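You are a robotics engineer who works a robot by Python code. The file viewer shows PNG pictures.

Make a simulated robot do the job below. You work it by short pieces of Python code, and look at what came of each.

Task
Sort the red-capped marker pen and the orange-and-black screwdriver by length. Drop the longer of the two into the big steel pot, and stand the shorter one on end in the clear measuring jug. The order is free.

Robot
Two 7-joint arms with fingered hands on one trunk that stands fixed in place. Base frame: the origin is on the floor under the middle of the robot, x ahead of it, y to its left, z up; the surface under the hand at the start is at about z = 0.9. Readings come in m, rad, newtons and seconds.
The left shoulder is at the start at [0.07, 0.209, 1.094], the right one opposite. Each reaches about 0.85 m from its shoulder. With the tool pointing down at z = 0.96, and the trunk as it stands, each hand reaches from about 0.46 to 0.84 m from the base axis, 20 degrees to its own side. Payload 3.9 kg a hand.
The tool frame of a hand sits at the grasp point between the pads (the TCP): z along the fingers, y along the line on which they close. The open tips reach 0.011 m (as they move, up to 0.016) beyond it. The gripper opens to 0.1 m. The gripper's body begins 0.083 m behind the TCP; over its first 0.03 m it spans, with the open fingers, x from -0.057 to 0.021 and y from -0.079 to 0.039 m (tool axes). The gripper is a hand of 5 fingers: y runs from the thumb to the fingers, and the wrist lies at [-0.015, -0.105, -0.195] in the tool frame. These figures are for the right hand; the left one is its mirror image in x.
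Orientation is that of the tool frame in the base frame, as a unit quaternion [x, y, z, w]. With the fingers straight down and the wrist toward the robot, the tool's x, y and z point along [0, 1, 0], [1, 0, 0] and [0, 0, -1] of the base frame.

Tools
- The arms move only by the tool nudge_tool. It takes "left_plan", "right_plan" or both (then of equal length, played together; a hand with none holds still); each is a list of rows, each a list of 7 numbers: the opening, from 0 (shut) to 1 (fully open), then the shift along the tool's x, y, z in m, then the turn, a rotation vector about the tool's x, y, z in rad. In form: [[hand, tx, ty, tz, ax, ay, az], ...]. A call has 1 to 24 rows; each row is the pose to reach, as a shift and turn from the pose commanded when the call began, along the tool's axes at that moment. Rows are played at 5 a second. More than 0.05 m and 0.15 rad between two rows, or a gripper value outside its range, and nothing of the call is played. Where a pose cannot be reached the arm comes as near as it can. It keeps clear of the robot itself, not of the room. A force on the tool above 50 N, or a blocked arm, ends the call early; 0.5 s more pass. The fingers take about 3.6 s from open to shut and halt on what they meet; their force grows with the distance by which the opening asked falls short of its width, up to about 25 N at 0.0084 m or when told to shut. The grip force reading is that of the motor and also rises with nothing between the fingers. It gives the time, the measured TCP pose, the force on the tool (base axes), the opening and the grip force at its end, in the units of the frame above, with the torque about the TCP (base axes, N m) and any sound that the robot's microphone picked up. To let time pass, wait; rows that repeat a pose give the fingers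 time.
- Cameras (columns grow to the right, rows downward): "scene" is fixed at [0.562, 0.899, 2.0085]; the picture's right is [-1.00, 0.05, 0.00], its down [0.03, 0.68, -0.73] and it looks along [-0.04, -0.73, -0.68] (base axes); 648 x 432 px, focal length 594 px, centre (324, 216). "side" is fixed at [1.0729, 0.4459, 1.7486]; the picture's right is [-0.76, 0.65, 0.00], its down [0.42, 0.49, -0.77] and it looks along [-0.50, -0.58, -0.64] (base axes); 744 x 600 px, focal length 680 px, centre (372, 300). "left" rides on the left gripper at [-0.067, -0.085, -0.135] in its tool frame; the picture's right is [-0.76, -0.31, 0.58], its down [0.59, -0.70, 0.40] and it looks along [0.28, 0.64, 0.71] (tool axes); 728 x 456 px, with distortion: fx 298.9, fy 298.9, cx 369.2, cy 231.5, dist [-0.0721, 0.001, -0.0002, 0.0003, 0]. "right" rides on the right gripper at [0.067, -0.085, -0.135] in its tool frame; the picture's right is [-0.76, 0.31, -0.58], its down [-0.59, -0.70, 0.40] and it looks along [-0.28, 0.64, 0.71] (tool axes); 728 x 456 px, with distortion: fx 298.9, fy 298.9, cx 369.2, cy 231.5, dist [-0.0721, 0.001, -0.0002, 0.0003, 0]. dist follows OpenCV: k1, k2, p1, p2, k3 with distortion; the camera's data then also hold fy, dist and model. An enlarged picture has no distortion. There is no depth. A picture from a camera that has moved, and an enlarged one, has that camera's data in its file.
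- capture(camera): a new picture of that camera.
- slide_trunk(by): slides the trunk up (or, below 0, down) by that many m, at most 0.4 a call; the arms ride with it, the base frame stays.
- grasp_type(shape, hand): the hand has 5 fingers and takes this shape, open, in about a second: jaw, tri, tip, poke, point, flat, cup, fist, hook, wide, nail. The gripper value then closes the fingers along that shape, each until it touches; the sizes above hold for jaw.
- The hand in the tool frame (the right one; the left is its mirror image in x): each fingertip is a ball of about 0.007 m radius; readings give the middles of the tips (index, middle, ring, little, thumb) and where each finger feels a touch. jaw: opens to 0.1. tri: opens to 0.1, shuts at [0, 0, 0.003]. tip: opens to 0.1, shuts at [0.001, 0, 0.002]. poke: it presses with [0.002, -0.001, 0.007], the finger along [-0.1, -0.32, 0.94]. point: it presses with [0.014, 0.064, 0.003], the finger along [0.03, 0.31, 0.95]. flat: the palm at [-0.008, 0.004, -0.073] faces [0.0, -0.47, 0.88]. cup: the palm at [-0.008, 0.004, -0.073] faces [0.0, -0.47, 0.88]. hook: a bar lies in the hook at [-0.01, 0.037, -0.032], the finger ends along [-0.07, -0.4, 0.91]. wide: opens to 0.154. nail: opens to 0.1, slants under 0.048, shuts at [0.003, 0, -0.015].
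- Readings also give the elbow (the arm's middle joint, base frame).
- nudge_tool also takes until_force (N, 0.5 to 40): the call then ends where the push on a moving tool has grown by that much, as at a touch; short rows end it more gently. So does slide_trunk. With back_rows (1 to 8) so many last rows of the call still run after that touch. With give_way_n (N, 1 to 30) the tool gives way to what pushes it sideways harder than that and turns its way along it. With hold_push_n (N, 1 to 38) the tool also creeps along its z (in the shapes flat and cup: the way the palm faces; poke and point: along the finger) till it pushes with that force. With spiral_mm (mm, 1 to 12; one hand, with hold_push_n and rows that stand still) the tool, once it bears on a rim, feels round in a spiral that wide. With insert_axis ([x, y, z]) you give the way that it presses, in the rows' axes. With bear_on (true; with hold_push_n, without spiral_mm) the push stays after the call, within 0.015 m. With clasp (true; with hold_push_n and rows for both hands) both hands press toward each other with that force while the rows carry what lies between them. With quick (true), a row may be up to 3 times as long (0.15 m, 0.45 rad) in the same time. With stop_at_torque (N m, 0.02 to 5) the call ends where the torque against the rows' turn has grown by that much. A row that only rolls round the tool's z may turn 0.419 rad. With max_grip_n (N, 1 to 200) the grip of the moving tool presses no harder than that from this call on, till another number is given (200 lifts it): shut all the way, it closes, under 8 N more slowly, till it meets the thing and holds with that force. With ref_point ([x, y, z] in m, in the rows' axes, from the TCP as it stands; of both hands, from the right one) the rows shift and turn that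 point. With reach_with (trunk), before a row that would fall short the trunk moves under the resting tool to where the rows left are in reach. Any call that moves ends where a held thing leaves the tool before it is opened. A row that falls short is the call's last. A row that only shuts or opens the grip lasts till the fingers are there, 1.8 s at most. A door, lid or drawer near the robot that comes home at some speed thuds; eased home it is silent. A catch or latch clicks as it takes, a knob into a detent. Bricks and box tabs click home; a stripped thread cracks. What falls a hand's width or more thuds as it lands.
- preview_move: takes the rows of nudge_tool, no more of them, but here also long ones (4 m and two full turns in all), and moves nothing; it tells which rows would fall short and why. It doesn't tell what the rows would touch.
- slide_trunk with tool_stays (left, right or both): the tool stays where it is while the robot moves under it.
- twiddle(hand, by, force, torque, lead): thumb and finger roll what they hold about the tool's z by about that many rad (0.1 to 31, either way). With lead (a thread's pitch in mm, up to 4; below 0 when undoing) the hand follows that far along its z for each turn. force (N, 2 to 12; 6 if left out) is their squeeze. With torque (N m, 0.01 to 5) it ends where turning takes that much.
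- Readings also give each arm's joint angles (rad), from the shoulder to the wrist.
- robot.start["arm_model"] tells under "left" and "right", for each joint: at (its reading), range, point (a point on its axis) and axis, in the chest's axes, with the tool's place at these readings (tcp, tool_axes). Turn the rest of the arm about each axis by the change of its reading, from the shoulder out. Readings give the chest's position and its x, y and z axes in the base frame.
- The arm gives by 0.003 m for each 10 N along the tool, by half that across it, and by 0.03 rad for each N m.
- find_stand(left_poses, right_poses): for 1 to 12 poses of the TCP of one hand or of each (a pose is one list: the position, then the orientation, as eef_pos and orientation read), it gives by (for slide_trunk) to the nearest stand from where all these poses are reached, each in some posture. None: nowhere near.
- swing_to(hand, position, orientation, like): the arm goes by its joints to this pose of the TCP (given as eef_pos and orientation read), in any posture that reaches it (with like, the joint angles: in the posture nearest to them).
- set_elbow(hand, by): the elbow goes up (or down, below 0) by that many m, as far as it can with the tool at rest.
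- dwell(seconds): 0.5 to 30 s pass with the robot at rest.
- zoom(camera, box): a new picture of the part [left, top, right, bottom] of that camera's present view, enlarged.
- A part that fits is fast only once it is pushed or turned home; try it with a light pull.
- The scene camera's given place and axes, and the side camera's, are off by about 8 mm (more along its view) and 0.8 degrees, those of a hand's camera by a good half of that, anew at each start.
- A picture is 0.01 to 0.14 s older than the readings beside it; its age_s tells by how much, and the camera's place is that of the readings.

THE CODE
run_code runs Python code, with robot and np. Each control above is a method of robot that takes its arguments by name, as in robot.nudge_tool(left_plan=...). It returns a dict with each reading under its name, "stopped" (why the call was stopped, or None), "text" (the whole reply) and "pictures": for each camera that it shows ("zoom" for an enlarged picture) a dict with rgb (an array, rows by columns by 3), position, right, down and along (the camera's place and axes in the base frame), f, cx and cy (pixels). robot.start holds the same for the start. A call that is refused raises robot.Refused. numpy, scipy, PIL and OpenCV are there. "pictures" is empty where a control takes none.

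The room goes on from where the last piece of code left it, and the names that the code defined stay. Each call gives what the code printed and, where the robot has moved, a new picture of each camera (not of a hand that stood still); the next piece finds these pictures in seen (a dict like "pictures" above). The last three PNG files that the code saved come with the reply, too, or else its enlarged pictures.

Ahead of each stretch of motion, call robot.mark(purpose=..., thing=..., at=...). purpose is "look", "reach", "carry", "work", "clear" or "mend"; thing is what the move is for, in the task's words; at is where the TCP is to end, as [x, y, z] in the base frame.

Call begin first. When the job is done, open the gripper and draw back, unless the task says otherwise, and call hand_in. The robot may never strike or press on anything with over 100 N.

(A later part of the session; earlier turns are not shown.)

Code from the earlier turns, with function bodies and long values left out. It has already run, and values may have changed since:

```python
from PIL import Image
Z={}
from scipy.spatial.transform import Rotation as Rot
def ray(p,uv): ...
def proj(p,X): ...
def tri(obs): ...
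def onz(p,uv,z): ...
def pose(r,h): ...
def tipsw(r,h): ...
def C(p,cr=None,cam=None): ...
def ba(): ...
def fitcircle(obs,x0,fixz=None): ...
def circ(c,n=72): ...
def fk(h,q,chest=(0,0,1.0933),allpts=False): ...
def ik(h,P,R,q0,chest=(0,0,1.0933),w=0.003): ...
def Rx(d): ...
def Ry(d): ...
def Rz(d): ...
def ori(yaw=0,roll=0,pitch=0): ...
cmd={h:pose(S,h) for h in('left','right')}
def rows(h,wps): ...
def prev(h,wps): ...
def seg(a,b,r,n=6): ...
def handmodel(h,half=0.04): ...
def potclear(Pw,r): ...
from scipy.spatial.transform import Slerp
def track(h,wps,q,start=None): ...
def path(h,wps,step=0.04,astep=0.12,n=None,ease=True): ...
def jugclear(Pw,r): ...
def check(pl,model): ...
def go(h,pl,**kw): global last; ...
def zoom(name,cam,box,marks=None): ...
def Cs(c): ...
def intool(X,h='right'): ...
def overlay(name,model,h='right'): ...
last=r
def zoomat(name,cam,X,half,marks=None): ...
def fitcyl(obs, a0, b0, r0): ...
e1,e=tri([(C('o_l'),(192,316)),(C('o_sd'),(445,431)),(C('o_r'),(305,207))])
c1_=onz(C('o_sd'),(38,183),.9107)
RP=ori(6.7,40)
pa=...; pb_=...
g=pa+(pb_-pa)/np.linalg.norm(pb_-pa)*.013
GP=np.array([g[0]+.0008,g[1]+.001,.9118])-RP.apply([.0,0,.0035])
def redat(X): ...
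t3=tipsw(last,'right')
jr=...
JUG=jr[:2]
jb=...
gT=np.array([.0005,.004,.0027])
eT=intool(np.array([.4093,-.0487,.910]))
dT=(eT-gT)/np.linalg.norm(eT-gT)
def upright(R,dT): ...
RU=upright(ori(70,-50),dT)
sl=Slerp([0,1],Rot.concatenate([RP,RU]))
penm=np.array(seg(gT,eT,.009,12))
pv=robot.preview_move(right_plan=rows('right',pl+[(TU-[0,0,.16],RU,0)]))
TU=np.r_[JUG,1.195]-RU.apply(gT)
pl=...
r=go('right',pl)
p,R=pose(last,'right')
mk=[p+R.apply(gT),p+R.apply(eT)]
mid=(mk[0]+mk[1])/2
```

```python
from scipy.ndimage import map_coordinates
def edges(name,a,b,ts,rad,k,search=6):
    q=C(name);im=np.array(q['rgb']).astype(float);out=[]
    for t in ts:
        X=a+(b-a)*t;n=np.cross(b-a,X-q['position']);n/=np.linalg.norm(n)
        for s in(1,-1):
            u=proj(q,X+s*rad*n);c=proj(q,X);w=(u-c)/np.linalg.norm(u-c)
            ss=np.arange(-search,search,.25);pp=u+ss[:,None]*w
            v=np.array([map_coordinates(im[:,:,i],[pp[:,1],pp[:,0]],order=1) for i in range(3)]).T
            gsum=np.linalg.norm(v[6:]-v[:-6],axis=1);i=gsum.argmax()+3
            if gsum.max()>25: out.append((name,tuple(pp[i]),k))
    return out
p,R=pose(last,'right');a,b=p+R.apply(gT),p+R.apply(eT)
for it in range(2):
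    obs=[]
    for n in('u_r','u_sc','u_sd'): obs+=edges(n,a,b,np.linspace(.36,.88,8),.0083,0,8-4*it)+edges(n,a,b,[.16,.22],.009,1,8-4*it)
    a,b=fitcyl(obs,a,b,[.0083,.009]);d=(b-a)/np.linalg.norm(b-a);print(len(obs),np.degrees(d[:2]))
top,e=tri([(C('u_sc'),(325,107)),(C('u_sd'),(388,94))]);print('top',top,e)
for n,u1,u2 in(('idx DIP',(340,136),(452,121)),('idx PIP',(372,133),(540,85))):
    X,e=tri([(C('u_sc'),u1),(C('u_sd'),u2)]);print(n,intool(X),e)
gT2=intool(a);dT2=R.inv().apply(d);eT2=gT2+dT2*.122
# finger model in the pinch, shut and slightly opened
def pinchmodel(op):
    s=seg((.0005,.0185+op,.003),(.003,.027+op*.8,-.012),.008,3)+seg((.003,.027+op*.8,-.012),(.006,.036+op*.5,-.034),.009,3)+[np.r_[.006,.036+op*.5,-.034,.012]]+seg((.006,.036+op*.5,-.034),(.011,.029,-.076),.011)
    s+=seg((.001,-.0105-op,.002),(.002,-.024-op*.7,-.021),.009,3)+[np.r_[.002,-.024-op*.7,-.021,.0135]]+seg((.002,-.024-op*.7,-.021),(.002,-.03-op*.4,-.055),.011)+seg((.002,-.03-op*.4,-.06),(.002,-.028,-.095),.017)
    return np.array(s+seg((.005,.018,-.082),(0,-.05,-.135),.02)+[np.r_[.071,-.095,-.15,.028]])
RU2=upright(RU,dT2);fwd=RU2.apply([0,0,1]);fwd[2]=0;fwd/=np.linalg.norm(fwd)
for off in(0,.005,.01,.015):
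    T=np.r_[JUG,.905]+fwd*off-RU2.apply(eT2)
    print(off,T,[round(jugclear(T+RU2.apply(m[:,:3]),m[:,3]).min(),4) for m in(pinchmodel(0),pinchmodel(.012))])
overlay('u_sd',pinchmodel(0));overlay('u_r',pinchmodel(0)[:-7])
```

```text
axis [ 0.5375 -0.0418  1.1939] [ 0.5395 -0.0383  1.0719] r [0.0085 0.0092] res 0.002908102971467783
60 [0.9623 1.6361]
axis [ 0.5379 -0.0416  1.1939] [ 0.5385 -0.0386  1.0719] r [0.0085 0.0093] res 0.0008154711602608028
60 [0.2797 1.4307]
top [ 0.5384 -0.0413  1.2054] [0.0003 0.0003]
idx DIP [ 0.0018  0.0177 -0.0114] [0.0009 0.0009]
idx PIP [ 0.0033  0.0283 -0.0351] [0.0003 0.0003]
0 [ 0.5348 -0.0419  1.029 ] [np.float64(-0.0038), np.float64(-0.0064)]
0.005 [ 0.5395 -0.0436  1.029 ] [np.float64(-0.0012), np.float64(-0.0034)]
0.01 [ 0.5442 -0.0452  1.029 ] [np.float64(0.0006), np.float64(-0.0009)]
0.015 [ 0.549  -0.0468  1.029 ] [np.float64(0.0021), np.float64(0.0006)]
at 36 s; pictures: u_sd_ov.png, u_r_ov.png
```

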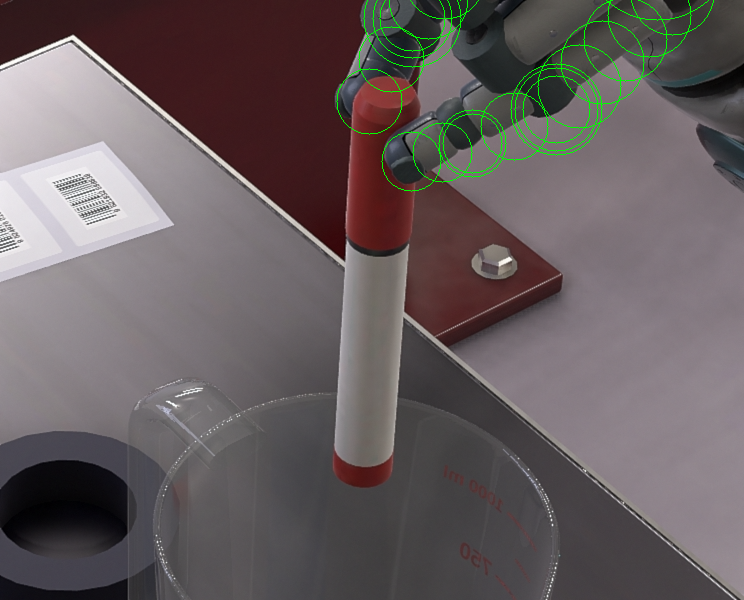

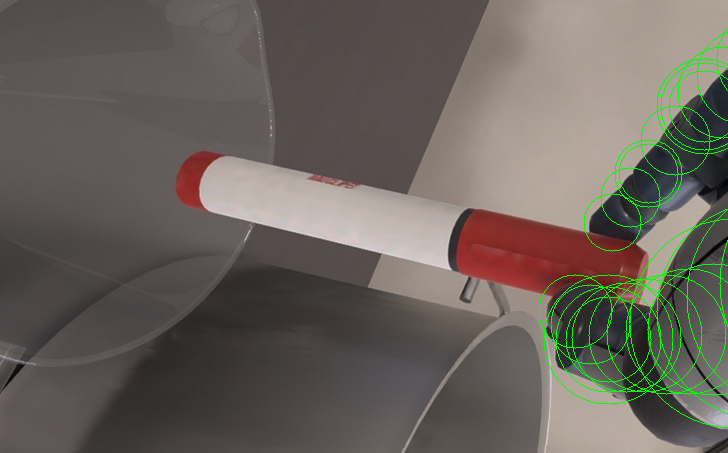

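```python
eT2=gT2+dT2*.1232
def pinchmodel(op):
    s=seg((.0005,.0185+op,.003),(.002,.020+op*.85,-.0114),.0075,3)+seg((.002,.020+op*.85,-.0114),(.004,.029+op*.55,-.035),.0085,3)+[np.r_[.004,.029+op*.55,-.035,.012]]+seg((.004,.029+op*.55,-.035),(.011,.029,-.076),.0105)
    s+=seg((.001,-.0105-op,.002),(.002,-.021-op*.8,-.022),.009,3)+[np.r_[.002,-.021-op*.8,-.022,.013]]+seg((.002,-.021-op*.8,-.022),(.002,-.03-op*.4,-.055),.011)+seg((.002,-.03-op*.4,-.06),(.002,-.028,-.095),.017)
    return np.array(s+seg((.005,.018,-.082),(0,-.05,-.135),.02)+[np.r_[.071,-.095,-.15,.028]])
def rimclear(Pw,r): return np.hypot(np.linalg.norm(Pw[:,:2]-JUG,axis=1)-.0583,Pw[:,2]-1.044)-.0015-r
side=np.cross([0,0,1],fwd)
for off in(0,.008,.012,.016):
  for so in(0,.003):
    T=np.r_[JUG,.905]+fwd*off+side*so-RU2.apply(eT2)
    cs=[rimclear(T+RU2.apply(m[:,:3]),m[:,3]) for m in(pinchmodel(0),pinchmodel(.010))]
    print(off,so,T,[(round(c[:13].min(),4),round(c[13:].min(),4)) for c in cs])
zoom('v_r','right',[0,130,260,340],circ(jr,13));zoomat('v_l','left',(.538,-.04,1.0),110,circ(jr,13))
```

```text
0 0 [ 0.5348 -0.0419  1.0302] [(np.float64(0.0039), np.float64(0.0038)), (np.float64(0.0018), np.float64(0.0012))]
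0 0.003 [ 0.5357 -0.0391  1.0302] [(np.float64(0.0026), np.float64(0.0042)), (np.float64(-0.0002), np.float64(0.0025))]
0.008 0 [ 0.5423 -0.0445  1.0302] [(np.float64(0.0074), np.float64(0.0048)), (np.float64(0.0063), np.float64(0.0043))]
0.008 0.003 [ 0.5433 -0.0417  1.0302] [(np.float64(0.0063), np.float64(0.0052)), (np.float64(0.0043), np.float64(0.0046))]
0.012 0 [ 0.5461 -0.0458  1.0302] [(np.float64(0.0095), np.float64(0.0057)), (np.float64(0.0082), np.float64(0.0048))]
0.012 0.003 [ 0.5471 -0.043   1.0302] [(np.float64(0.0082), np.float64(0.0064)), (np.float64(0.0062), np.float64(0.0053))]
0.016 0 [ 0.5499 -0.0471  1.0302] [(np.float64(0.0112), np.float64(0.0068)), (np.float64(0.0102), np.float64(0.0056))]
0.016 0.003 [ 0.5509 -0.0443  1.0302] [(np.float64(0.0102), np.float64(0.0078)), (np.float64(0.0079), np.float64(0.0064))]
v_r [579.  278.4]
v_r [594.1 217.8]
v_r [585.8 158.9]
v_r [552.  109.1]
v_r [490.9  81. ]
v_r [408.3  93.1]
v_r [330.  159.3]
v_r [298.1 261.9]
v_r [332.  349.9]
v_r [405.3 386.7]
v_r [481.6 375.2]
v_r [541.3 334. ]
v_r [579.  278.4]
v_l [232.3 161.8]
v_l [199.5 202.2]
v_l [189.8 243.8]
v_l [206.9 278.8]
v_l [251.7 298.1]
v_l [317.7 292.6]
v_l [387.  258.5]
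v_l [432.9 204.8]
v_l [437. 152.]
v_l [401.4 119. ]
v_l [343.8 112.7]
v_l [283.1 129.4]
v_l [232.3 161.8]
at 36 s; pictures: v_r.png, v_l.png
```

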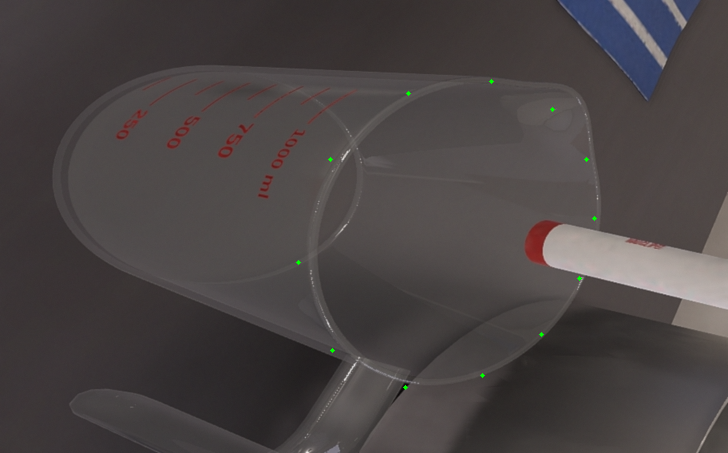

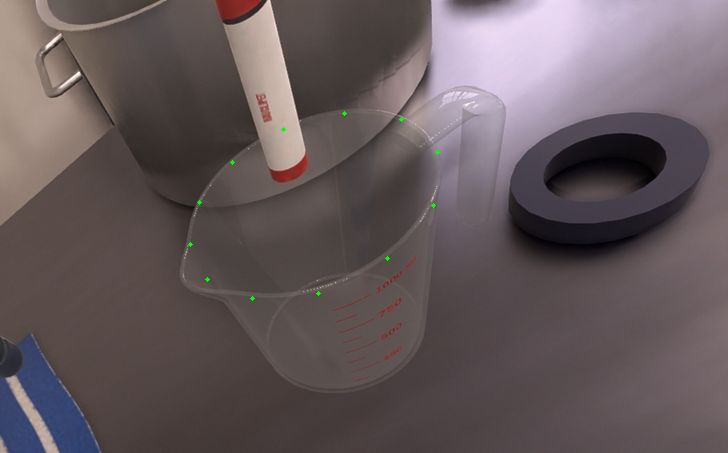

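```python
jr2=fitcircle([('v_r',[(313,250),(325,185),(365,128),(420,92),(322,310),(358,357),(430,382),(500,369),(560,318),(597,230)]),
 ('v_l',[(345,108),(400,117),(438,165),(425,217),(380,259),(325,287),(280,294),(230,160),(198,205)]),
 ('o_sd',[(115,385),(150,303),(335,227),(470,253),(560,312),(595,385),(160,470),(290,543)])],jr)
jb2=fitcircle([('v_r',[(68,175),(90,118),(150,82),(230,71),(310,93),(360,175),(335,240),(200,283),(100,238)]),('v_l',[(267,340),(335,387),(420,325),(350,273),(290,377),(395,367)]),('sd2',[(228,460),(340,369),(474,468),(360,558)])],jb)
JUG=jr2[:2]
def rimclear(Pw,r): return np.hypot(np.linalg.norm(Pw[:,:2]-JUG,axis=1)-jr2[3],Pw[:,2]-jr2[2])-.0015-r
for off in(.012,.016,.02,.024):
  for so in(0,.003):
    T=np.r_[JUG,.905]+fwd*off+side*so-RU2.apply(eT2)
    cs=[rimclear(T+RU2.apply(m[:,:3]),m[:,3]) for m in(pinchmodel(0),pinchmodel(.010))]
    print(off,so,T,np.array([(c[:13].min(),c[13:].min()) for c in cs]).ravel())
```

```text
[ 0.5377 -0.0396  1.0478  0.0585] 0.0017990247801211862
[ 0.5382 -0.0387  0.9077  0.0475] 0.001810741349533851
0.012 0 [ 0.5459 -0.0453  1.0302] [0.0062 0.0022 0.0056 0.0011]
0.012 0.003 [ 0.5469 -0.0425  1.0302] [0.0054 0.003  0.0041 0.0018]
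0.016 0 [ 0.5497 -0.0466  1.0302] [0.0082 0.0035 0.0074 0.0021]
0.016 0.003 [ 0.5506 -0.0438  1.0302] [0.0071 0.0046 0.0062 0.0031]
0.02 0 [ 0.5535 -0.0479  1.0302] [0.0102 0.0051 0.0095 0.0033]
0.02 0.003 [ 0.5544 -0.0451  1.0302] [0.009  0.0064 0.0081 0.0045]
0.024 0 [ 0.5572 -0.0492  1.0302] [0.012  0.0067 0.0116 0.0046]
0.024 0.003 [ 0.5582 -0.0464  1.0302] [0.0109 0.0083 0.0095 0.0061]
at 36 s; pictures: none, as the robot has not moved
```

```python
SP=np.r_[JUG,0]+fwd*.02+side*.003
T1=SP+[0,0,.9135]-RU2.apply(eT2)
mid=(TU+T1)/2;mid[:2]=TU[:2]+(T1[:2]-TU[:2])*.8
pl=path('right',[(mid,RU2,0),(T1,RU2,0)],step=.02)
robot.mark(purpose='carry',thing='red-capped marker pen',at=[float(T1[0]),float(T1[1]),1.031])
r=go('right',pl)
def penfit():
    p,R=pose(last,'right');a,b=p+R.apply(gT2),p+R.apply(eT2);mid=(a+b)/2
    zoomat('w_sc','scene',mid,45);zoomat('w_r','right',mid+[0,0,.02],120);zoomat('w_l','left',mid+[0,0,.02],105);zoomat('w_sd','side',mid+[0,0,.02],75)
    for it in range(2):
        obs=[]
        for n in('w_r','w_l','w_sd'): obs+=edges(n,a,b,np.linspace(.36,.88,10),.0085,0,6-3*it)+edges(n,a,b,[.16,.22],.0093,1,6-3*it)
        a,b=fitcyl(obs,a,b,[.0085,.0093]);d=(b-a)/np.linalg.norm(b-a);print(len(obs),np.degrees(d[:2]))
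    return a,b,d
a,b,d=penfit()
```

```text
t: 38.6
right_eef_pos: [0.5533, -0.0459, 1.0378]
right_orientation: [0.16, 0.894, -0.065, 0.414]
right_contact_force: [0.3, 0.5, -0.9]
right_ft_torque: [0.0, -0.04, 0.03]
right_width: 0.0185
right_grasp_force: 10.0
right_shape: tip
right_fingertips: [[0.0003, 0.0185, 0.0029], [-0.0082, -0.015, -0.0492], [-0.0232, -0.0189, -0.0555], [-0.0322, -0.0173, -0.0629], [0.0012, -0.0105, 0.002]]
right_touch: [[0.0011, 0.0132, 0.0027], -, -, -, [0.0, -0.0052, 0.0022]]
right_joint angles: [2.199, 0.707, 1.723, 1.747, -1.239, -1.44, 0.08]
right_elbow: [0.2597, -0.3709, 1.0163]
right joints allow a turn about the tool's z of: [2.269, -2.094]
trunk travel left (down, up): [-0.516, 0.324]
chest position: [-0.0002, -0.0001, 0.8743]
chest axes: [[1.0, 0.0, 0.0], [0.0, 1.0, -0.0001], [0.0, 0.0001, 1.0]]
stopped None err [-0.0011 -0.0008 -0.0009] [-0.0048  0.0057  0.0025]
axis [ 0.5581 -0.0436  1.0358] [ 0.5556 -0.0475  0.9126] r [0.0085 0.0095] res 0.0018937314876071778
62 [-1.1665 -1.7979]
axis [ 0.5581 -0.044   1.0358] [ 0.5555 -0.0473  0.9126] r [0.0085 0.0088] res 0.0011180690853981202
60 [-1.2098 -1.5278]
at 39 s; pictures: scene, right, side, w_r.png, w_l.png, w_sd.png
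```

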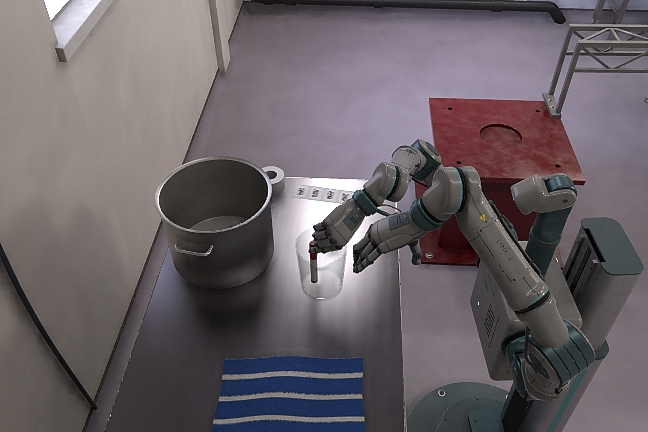

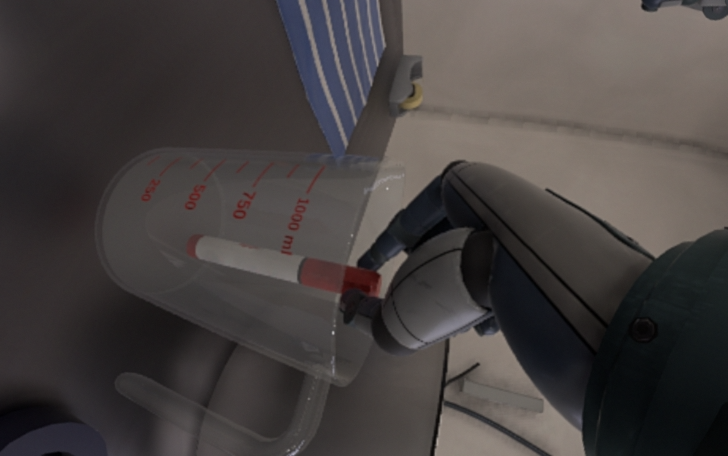

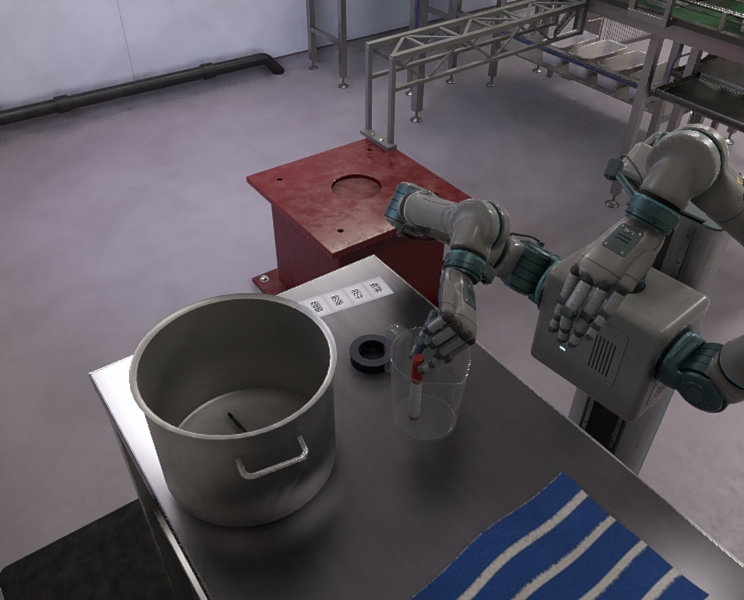

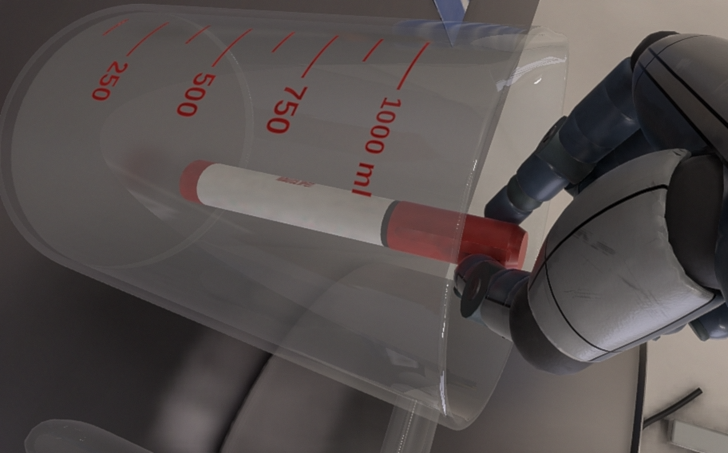

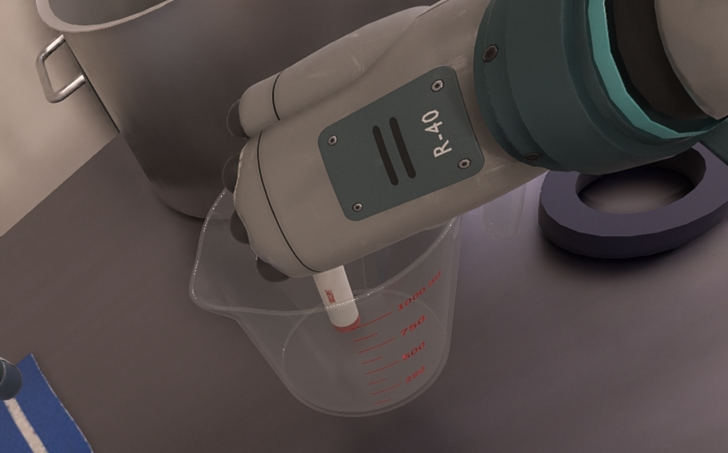

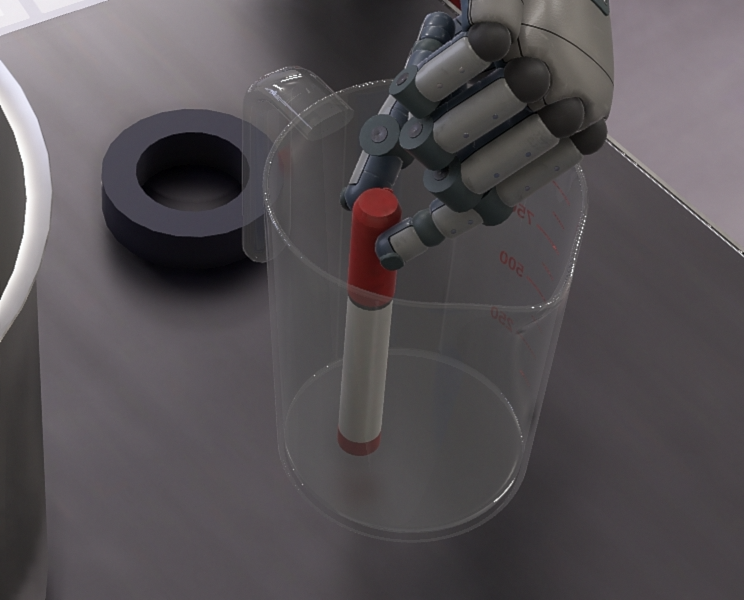

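```python
p,R=pose(last,'right');print('model',np.degrees(R.apply(dT2)[:2]),'pickup model',np.degrees(R.apply(dT)[:2]))
for ns in(('w_r','w_sc','w_sd'),('w_r','w_sc'),('w_sc','w_sd')):
    a,b=p+R.apply(gT2),p+R.apply(eT2)
    for it in range(2):
        obs=[]
        for n in ns: obs+=edges(n,a,b,np.linspace(.38,.88,12),.0085,0,7)
        a,b=fitcyl(obs,a,b,[.0085,.0093]);d=(b-a)/np.linalg.norm(b-a)
    print(ns,len(obs),np.degrees(d[:2]))
# lean in each picture against the plumb line
for n in('w_r','w_sc','w_sd'):
    a,b=p+R.apply(gT2),p+R.apply(eT2);o=edges(n,a,b,np.linspace(.38,.88,12),.0085,0,7);q=C(n)
    n0=np.cross(b-a,a-q['position']);n0/=np.linalg.norm(n0);ws=np.array([ray(q,u)[1] for _,u,_ in o]);out=[]
    for s in(1,-1):
        w=ws[s*ws@n0>0];nn=np.linalg.svd(w)[2][-1];nn*=np.sign(nn@n0);out.append((len(w),round(float(np.degrees(nn[2])),2)))
    print(n,n0,out)
Image.fromarray(np.array(Z['w_sc']['rgb']).astype(np.uint8)).save('w_sc.png')
```

```text
model [-0.3286 -0.2762] pickup model [-0.4657 -1.8586]
axis [ 0.5577 -0.0445  1.0358] [ 0.5564 -0.0465  0.9126] r [0.0085 0.0093] res 0.00045546938606226724
axis [ 0.5576 -0.0445  1.0358] [ 0.5563 -0.0467  0.9126] r [0.0084 0.0093] res 0.0014928853756851152
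('w_r', 'w_sc', 'w_sd') 72 [-0.6074 -1.0271]
axis [ 0.5576 -0.0444  1.0358] [ 0.5562 -0.0462  0.9126] r [0.0084 0.0093] res 0.000387078765679727
axis [ 0.5576 -0.0445  1.0358] [ 0.5562 -0.0465  0.9126] r [0.0083 0.0093] res 0.0015222420646222841
('w_r', 'w_sc') 48 [-0.627  -0.9522]
axis [ 0.5576 -0.0447  1.0358] [ 0.5562 -0.0471  0.9126] r [0.0085 0.0093] res 0.00023116609935423978
axis [ 0.5576 -0.0446  1.0358] [ 0.5562 -0.0471  0.9126] r [0.0085 0.0093] res 0.0002182977194150216
('w_sc', 'w_sd') 48 [-0.6447 -1.1609]
w_r [ 0.1991 -0.98    0.0036] [(12, 0.79), (9, 0.57)]
w_sc [-1.      0.0016  0.0057] [(12, 0.63), (12, 0.64)]
w_sd [-0.6852  0.7283  0.0004] [(12, -0.42), (12, -0.35)]
at 39 s; pictures: w_sc.png
```

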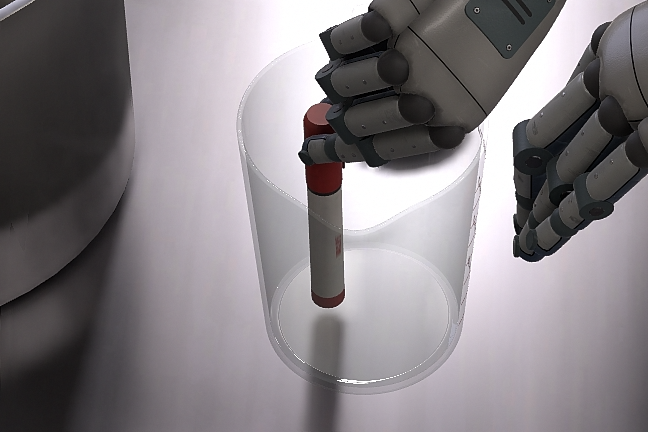

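```python
dd=np.array([np.radians(-.55),np.radians(-.9),-1]);dd/=np.linalg.norm(dd)
RU3=Rot.from_rotvec(np.cross(dd,[0,0,-1]))*RU2
zs=[.0015,.003]+list(np.arange(.0037,.0101,.0007))
pl=[(T1-[0,0,z],RU3,0) for z in zs]
r=go('right',pl,until_force=1.5)
p,R=pose(last,'right');print('bottom',p+R.apply(eT2))
def penfit(a=None,b=None,s=7):
    p,R=pose(last,'right')
    if a is None: a,b=p+R.apply(gT2),p+R.apply(eT2)
    mid=(a+b)/2
    zoomat('w_sc','scene',mid,45);zoomat('w_r','right',mid+[0,0,.02],120);zoomat('w_sd','side',mid+[0,0,.02],75)
    for it in range(2):
        obs=[]
        for n in('w_sc','w_sd'): obs+=edges(n,a,b,np.linspace(.38,.88,12),.0085,0,s)
        a,b=fitcyl(obs,a,b,[.0085,.0093]);d=(b-a)/np.linalg.norm(b-a);print(len(obs),np.degrees(d[:2]))
    return a,b,d
a,b,d=penfit()
```

```text
t: 41.3
right_eef_pos: [0.5529, -0.0462, 1.0293]
right_orientation: [0.165, 0.893, -0.057, 0.416]
right_contact_force: [-0.2, 0.0, 0.5]
right_ft_torque: [-0.02, 0.0, 0.02]
right_width: 0.0185
right_grasp_force: 10.1
right_shape: tip
right_fingertips: [[0.0003, 0.0185, 0.0029], [-0.0082, -0.015, -0.0492], [-0.0232, -0.0189, -0.0555], [-0.0322, -0.0173, -0.0629], [-0.0001, -0.0102, 0.0018]]
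right_touch: [[0.0009, 0.0129, 0.0025], -, -, -, [0.0001, -0.0052, 0.0032]]
right_joint angles: [2.189, 0.726, 1.717, 1.782, -1.272, -1.407, 0.096]
right_elbow: [0.2587, -0.3762, 1.0152]
right joints allow a turn about the tool's z of: [2.269, -2.269]
trunk travel left (down, up): [-0.516, 0.324]
chest position: [-0.0003, -0.0001, 0.8743]
chest axes: [[1.0, 0.0, 0.0001], [0.0, 1.0, 0.0], [-0.0001, 0.0, 1.0]]
stopped in row 11 (right hand): the force on the tool changed by as much as was asked; the commanded pose now lies on the row's line, as far along as the tool got
stopped stopped in row 11 (right hand): the force on the tool changed by as much as was asked; the commanded pose now lies on the row's line, as far along as the tool got err [-0.0015 -0.0011  0.0006] [-0.0029  0.0077  0.0002]
bottom [ 0.5563 -0.0428  0.9042]
axis [ 0.5576 -0.0443  1.0273] [ 0.5574 -0.0446  0.9041] r [0.0085 0.0093] res 0.0002035726748848294
48 [-0.0629 -0.163 ]
axis [ 0.5576 -0.0442  1.0273] [ 0.5574 -0.0447  0.9041] r [0.0085 0.0093] res 0.00022142913018488412
48 [-0.0647 -0.2038]
at 41 s; pictures: scene, right, side, w_sc.png, w_r.png, w_sd.png
```

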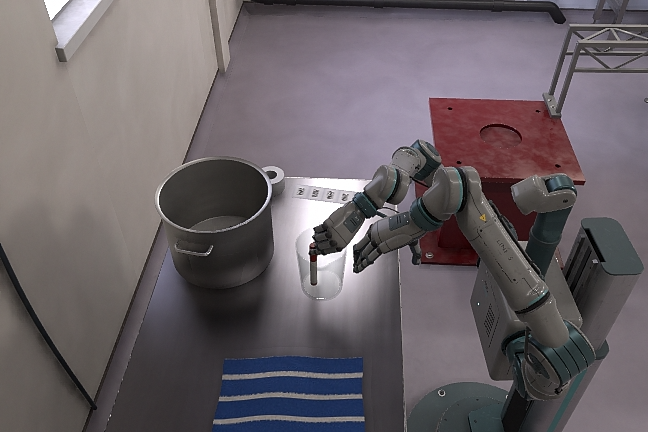

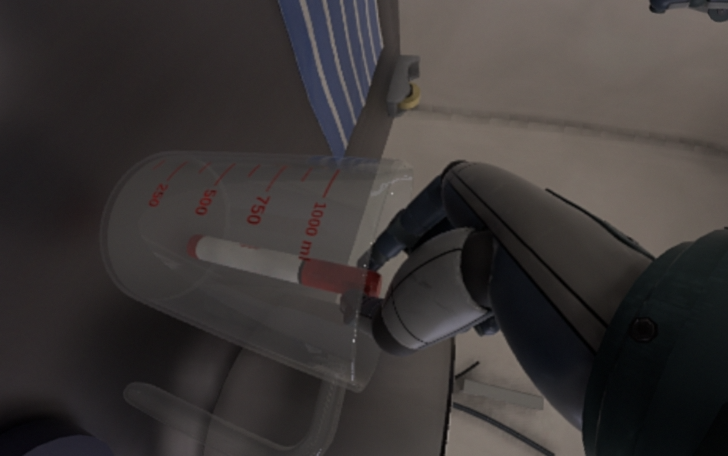

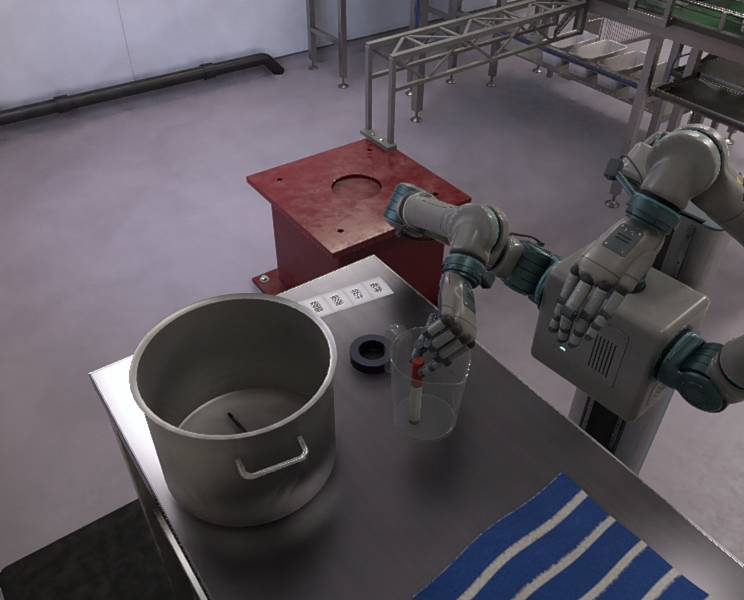

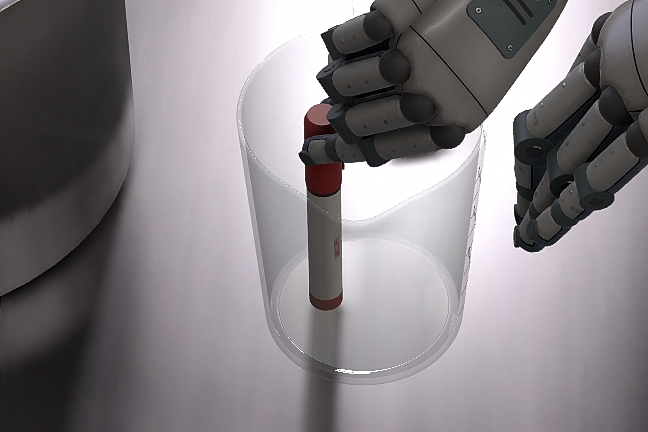

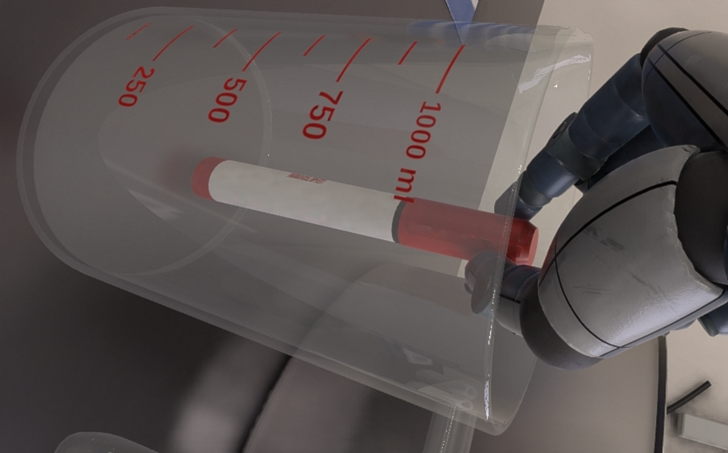

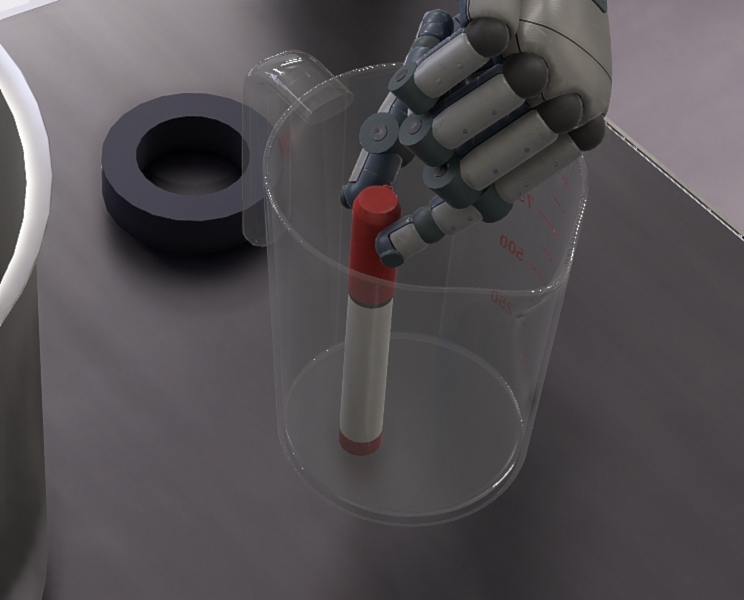

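```python
c,Rc=cmd['right']
robot.mark(purpose='clear',thing='red-capped marker pen',at=[.45,-.16,1.17])
r=go('right',[(c,Rc,.34)])
a,b,d=penfit(a,b)
print(intool(a))
```

```text
t: 42.6
right_eef_pos: [0.553, -0.0461, 1.0291]
right_orientation: [0.165, 0.892, -0.057, 0.417]
right_contact_force: [0.1, 0.7, -0.7]
right_mean force: [-0.08, -0.17, -0.18]
right_ft_torque: [-0.04, 0.02, -0.02]
right_width: 0.0378
right_grasp_force: 0.1
right_shape: tip
right_fingertips: [[0.0009, 0.0245, 0.0037], [-0.0081, -0.0125, -0.0365], [-0.0237, -0.0169, -0.0439], [-0.0339, -0.0171, -0.0508], [-0.0005, -0.025, 0.0029]]
right_joint angles: [2.189, 0.726, 1.717, 1.782, -1.272, -1.407, 0.096]
right_elbow: [0.2587, -0.3762, 1.0152]
right joints allow a turn about the tool's z of: [2.269, -2.269]
trunk travel left (down, up): [-0.516, 0.324]
chest position: [-0.0002, -0.0001, 0.8743]
chest axes: [[1.0, 0.0, 0.0], [0.0, 1.0, 0.0], [0.0, 0.0, 1.0]]
stopped None err [ 0.0001  0.0001 -0.0002] [-0.0004 -0.0026 -0.0002]
axis [ 0.5574 -0.0449  1.0274] [ 0.5574 -0.0447  0.9041] r [0.0085 0.0093] res 0.0002096267212180307
47 [0.0084 0.0866]
axis [ 0.5573 -0.0449  1.0274] [ 0.5575 -0.0446  0.9041] r [0.0085 0.0093] res 0.0002145772580741303
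47 [0.0692 0.1229]
[-0.0009  0.0025  0.004 ]
at 43 s; pictures: scene, right, side, w_sc.png, w_r.png, w_sd.png
```

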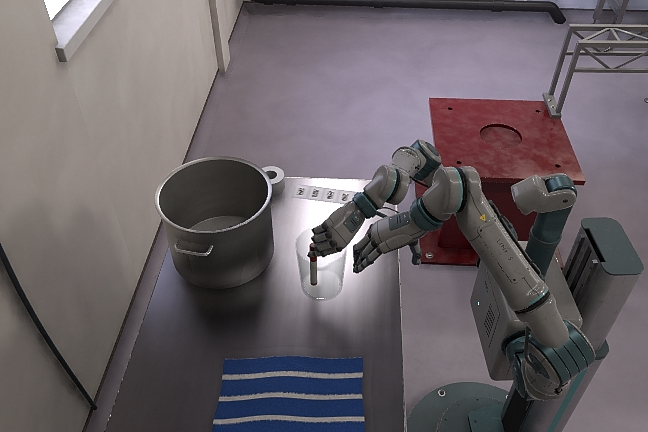

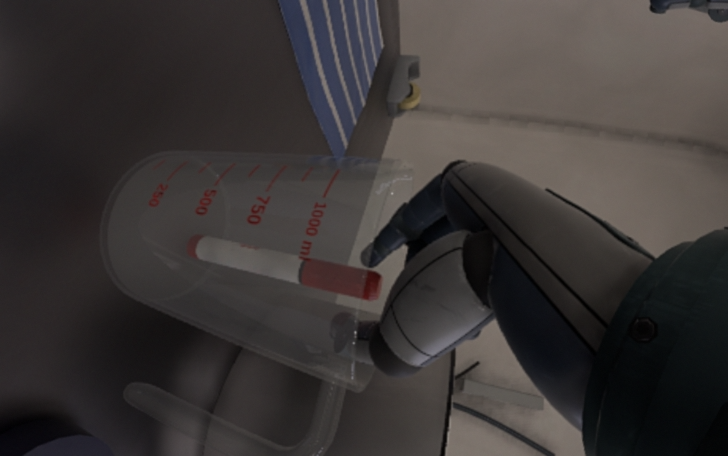

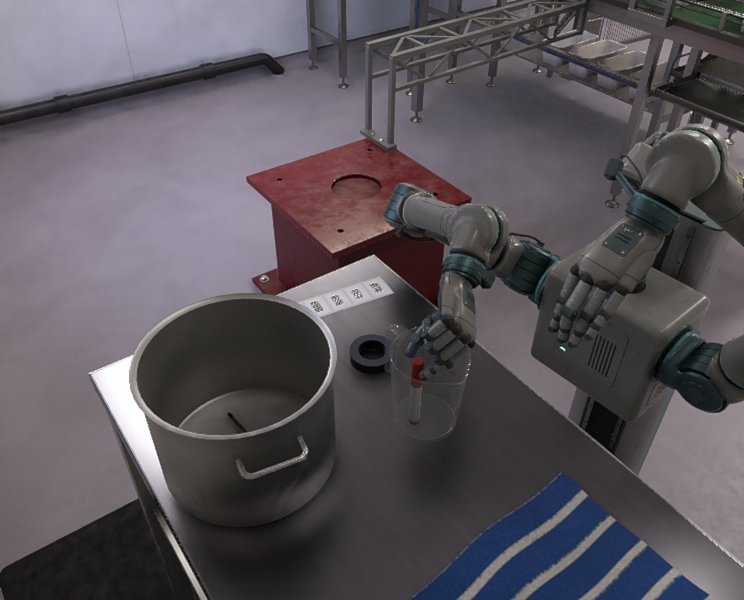

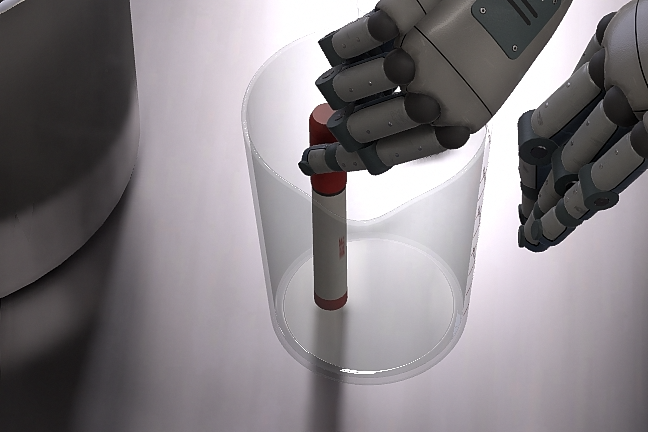

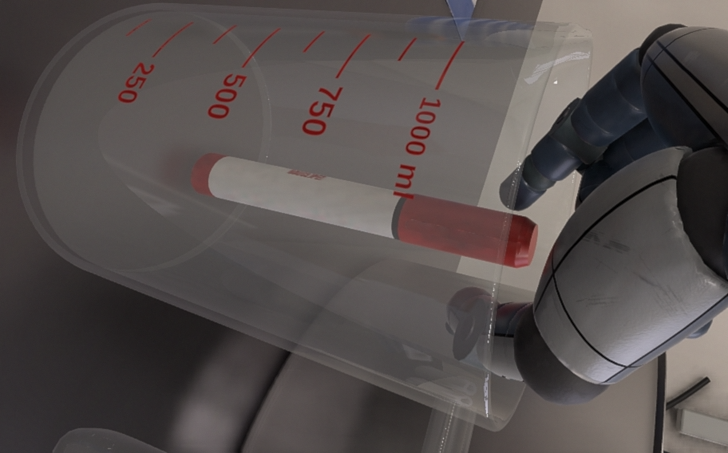

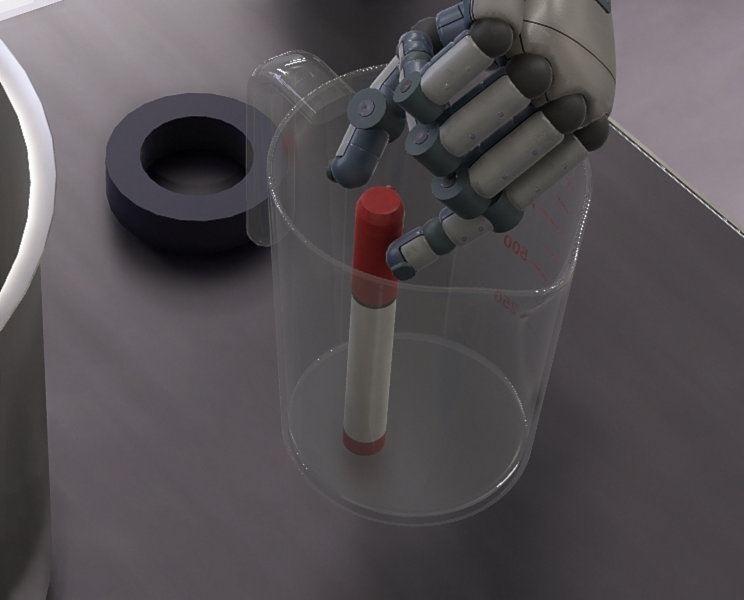

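```python
c,Rc=cmd['right'];yv=Rc.apply([0,1,0])
first=[(c+yv*.001+[0,0,.005],Rc,.34),(c+yv*.002+[0,0,.015],Rc,.34),(c+yv*.002+[-.002,0,.031],Rc,.34),(c+yv*.001+[-.006,0,.054],Rc,.34)]
sv=cmd['right'];cmd['right']=(first[-1][0],Rc)
rest=path('right',[((.525,-.075,1.14),Rc,.7),((.48,-.18,1.19),ori(55,-38),1.0)],step=.025,n=8)
rest=[(P,R,1.0) for P,R,g in rest[1:]]
cmd['right']=sv;pl=first+rest
print([round(rimclear(P+R.apply(m[:,:3]),m[:,3]).min(),3) for P,R,g in pl for m in [pinchmodel(.012 if g<.5 else .045)]])
pv=robot.preview_move(right_plan=rows('right',pl));print(pv['text']);assert 'every row is in reach' in pv['text']
robot.mark(purpose='clear',thing='red-capped marker pen',at=[.48,-.18,1.19])
r=go('right',pl)
zoomat('x_l','left',(.545,-.04,.99),110);zoom('x_sd','side',[110,270,500,540]);zoom('x_sc','scene',[140,140,420,432])
```

```text
[np.float64(0.007), np.float64(0.013), np.float64(0.017), np.float64(0.035), np.float64(0.058), np.float64(0.085), np.float64(0.11), np.float64(0.119), np.float64(0.125), np.float64(0.131), np.float64(0.134)]
every row is in reach
right fingertips at the last pose, as now bent (base frame): [[0.495, -0.162, 1.186], [0.459, -0.182, 1.224], [0.462, -0.189, 1.239], [0.466, -0.192, 1.251], [0.467, -0.202, 1.187]]
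t: 45.2
right_eef_pos: [0.4793, -0.1819, 1.1897]
right_orientation: [0.283, 0.902, -0.096, 0.312]
right_contact_force: [0.1, -1.1, 0.8]
right_ft_torque: [-0.02, -0.04, 0.02]
right_width: 0.0997
right_grasp_force: 0.0
right_shape: tip
right_fingertips: [[0.0007, 0.055, 0.0009], [-0.0094, -0.0123, -0.0315], [-0.0232, -0.0173, -0.0409], [-0.0329, -0.0163, -0.0492], [0.0005, -0.0593, 0.0024]]
right_joint angles: [2.574, 0.667, 1.682, 1.243, -0.674, -2.04, 0.208]
right_elbow: [0.1999, -0.3645, 1.0823]
right joints allow a turn about the tool's z of: [2.443, -0.698]
trunk travel left (down, up): [-0.516, 0.324]
chest position: [-0.0002, 0.0, 0.8746]
chest axes: [[1.0, 0.0, 0.0], [0.0, 1.0, -0.0001], [0.0, 0.0001, 1.0]]
stopped None err [-0.0007 -0.0019 -0.0003] [ 0.0018 -0.0034  0.004 ]
at 45 s; pictures: scene, right, side, x_l.png, x_sd.png, x_sc.png
```

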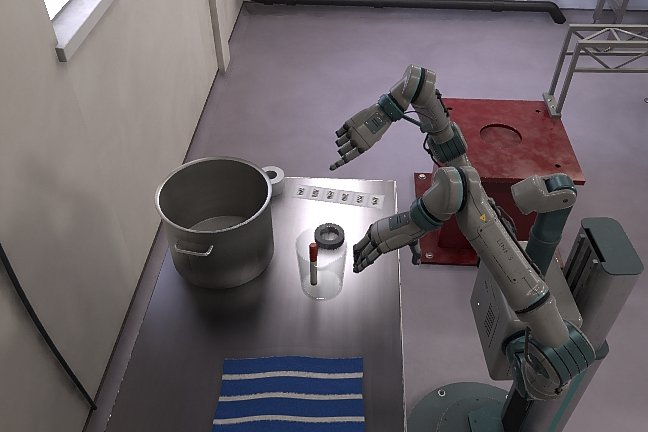

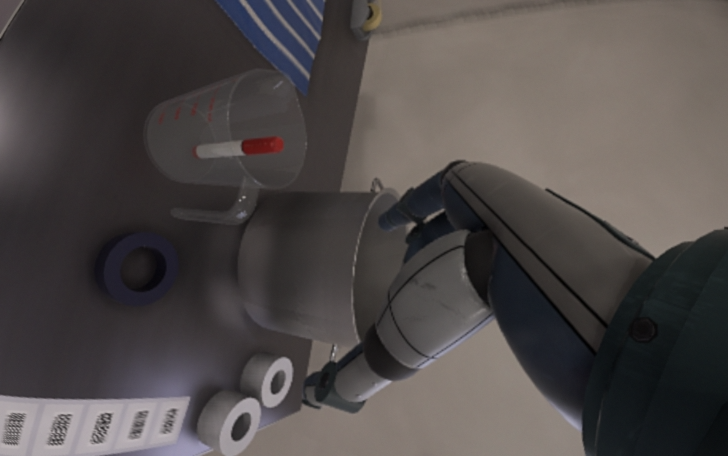

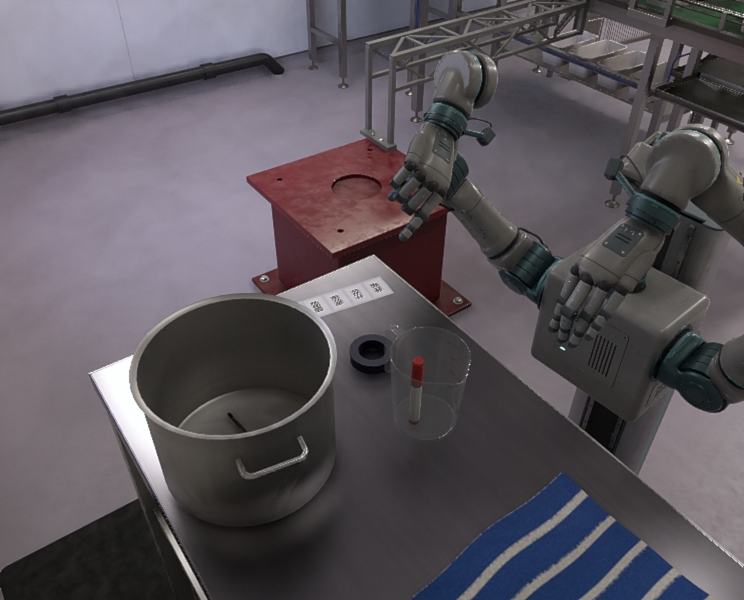

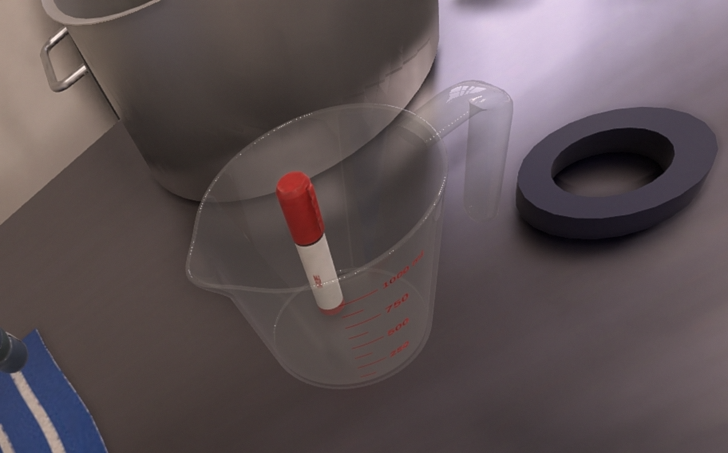

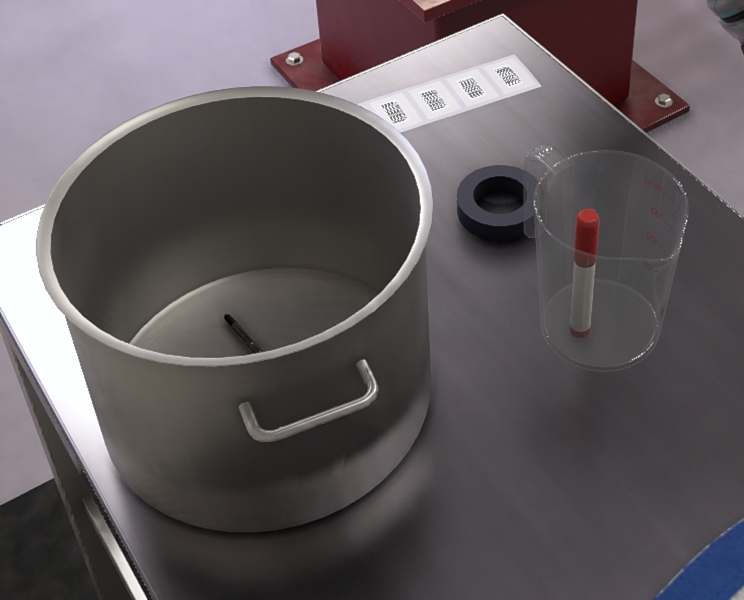

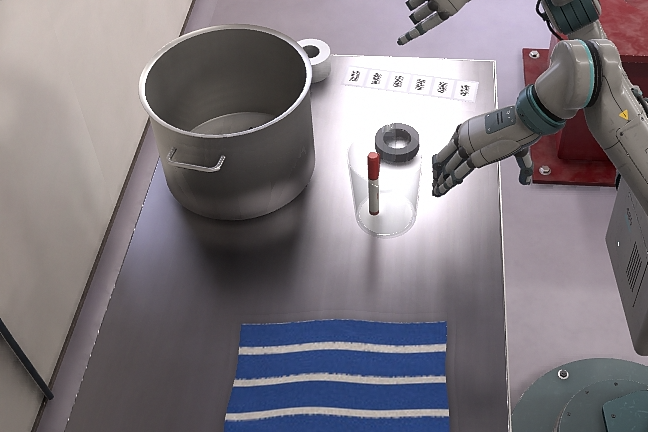

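Request:
hand_in()

```text
Handed in.
```

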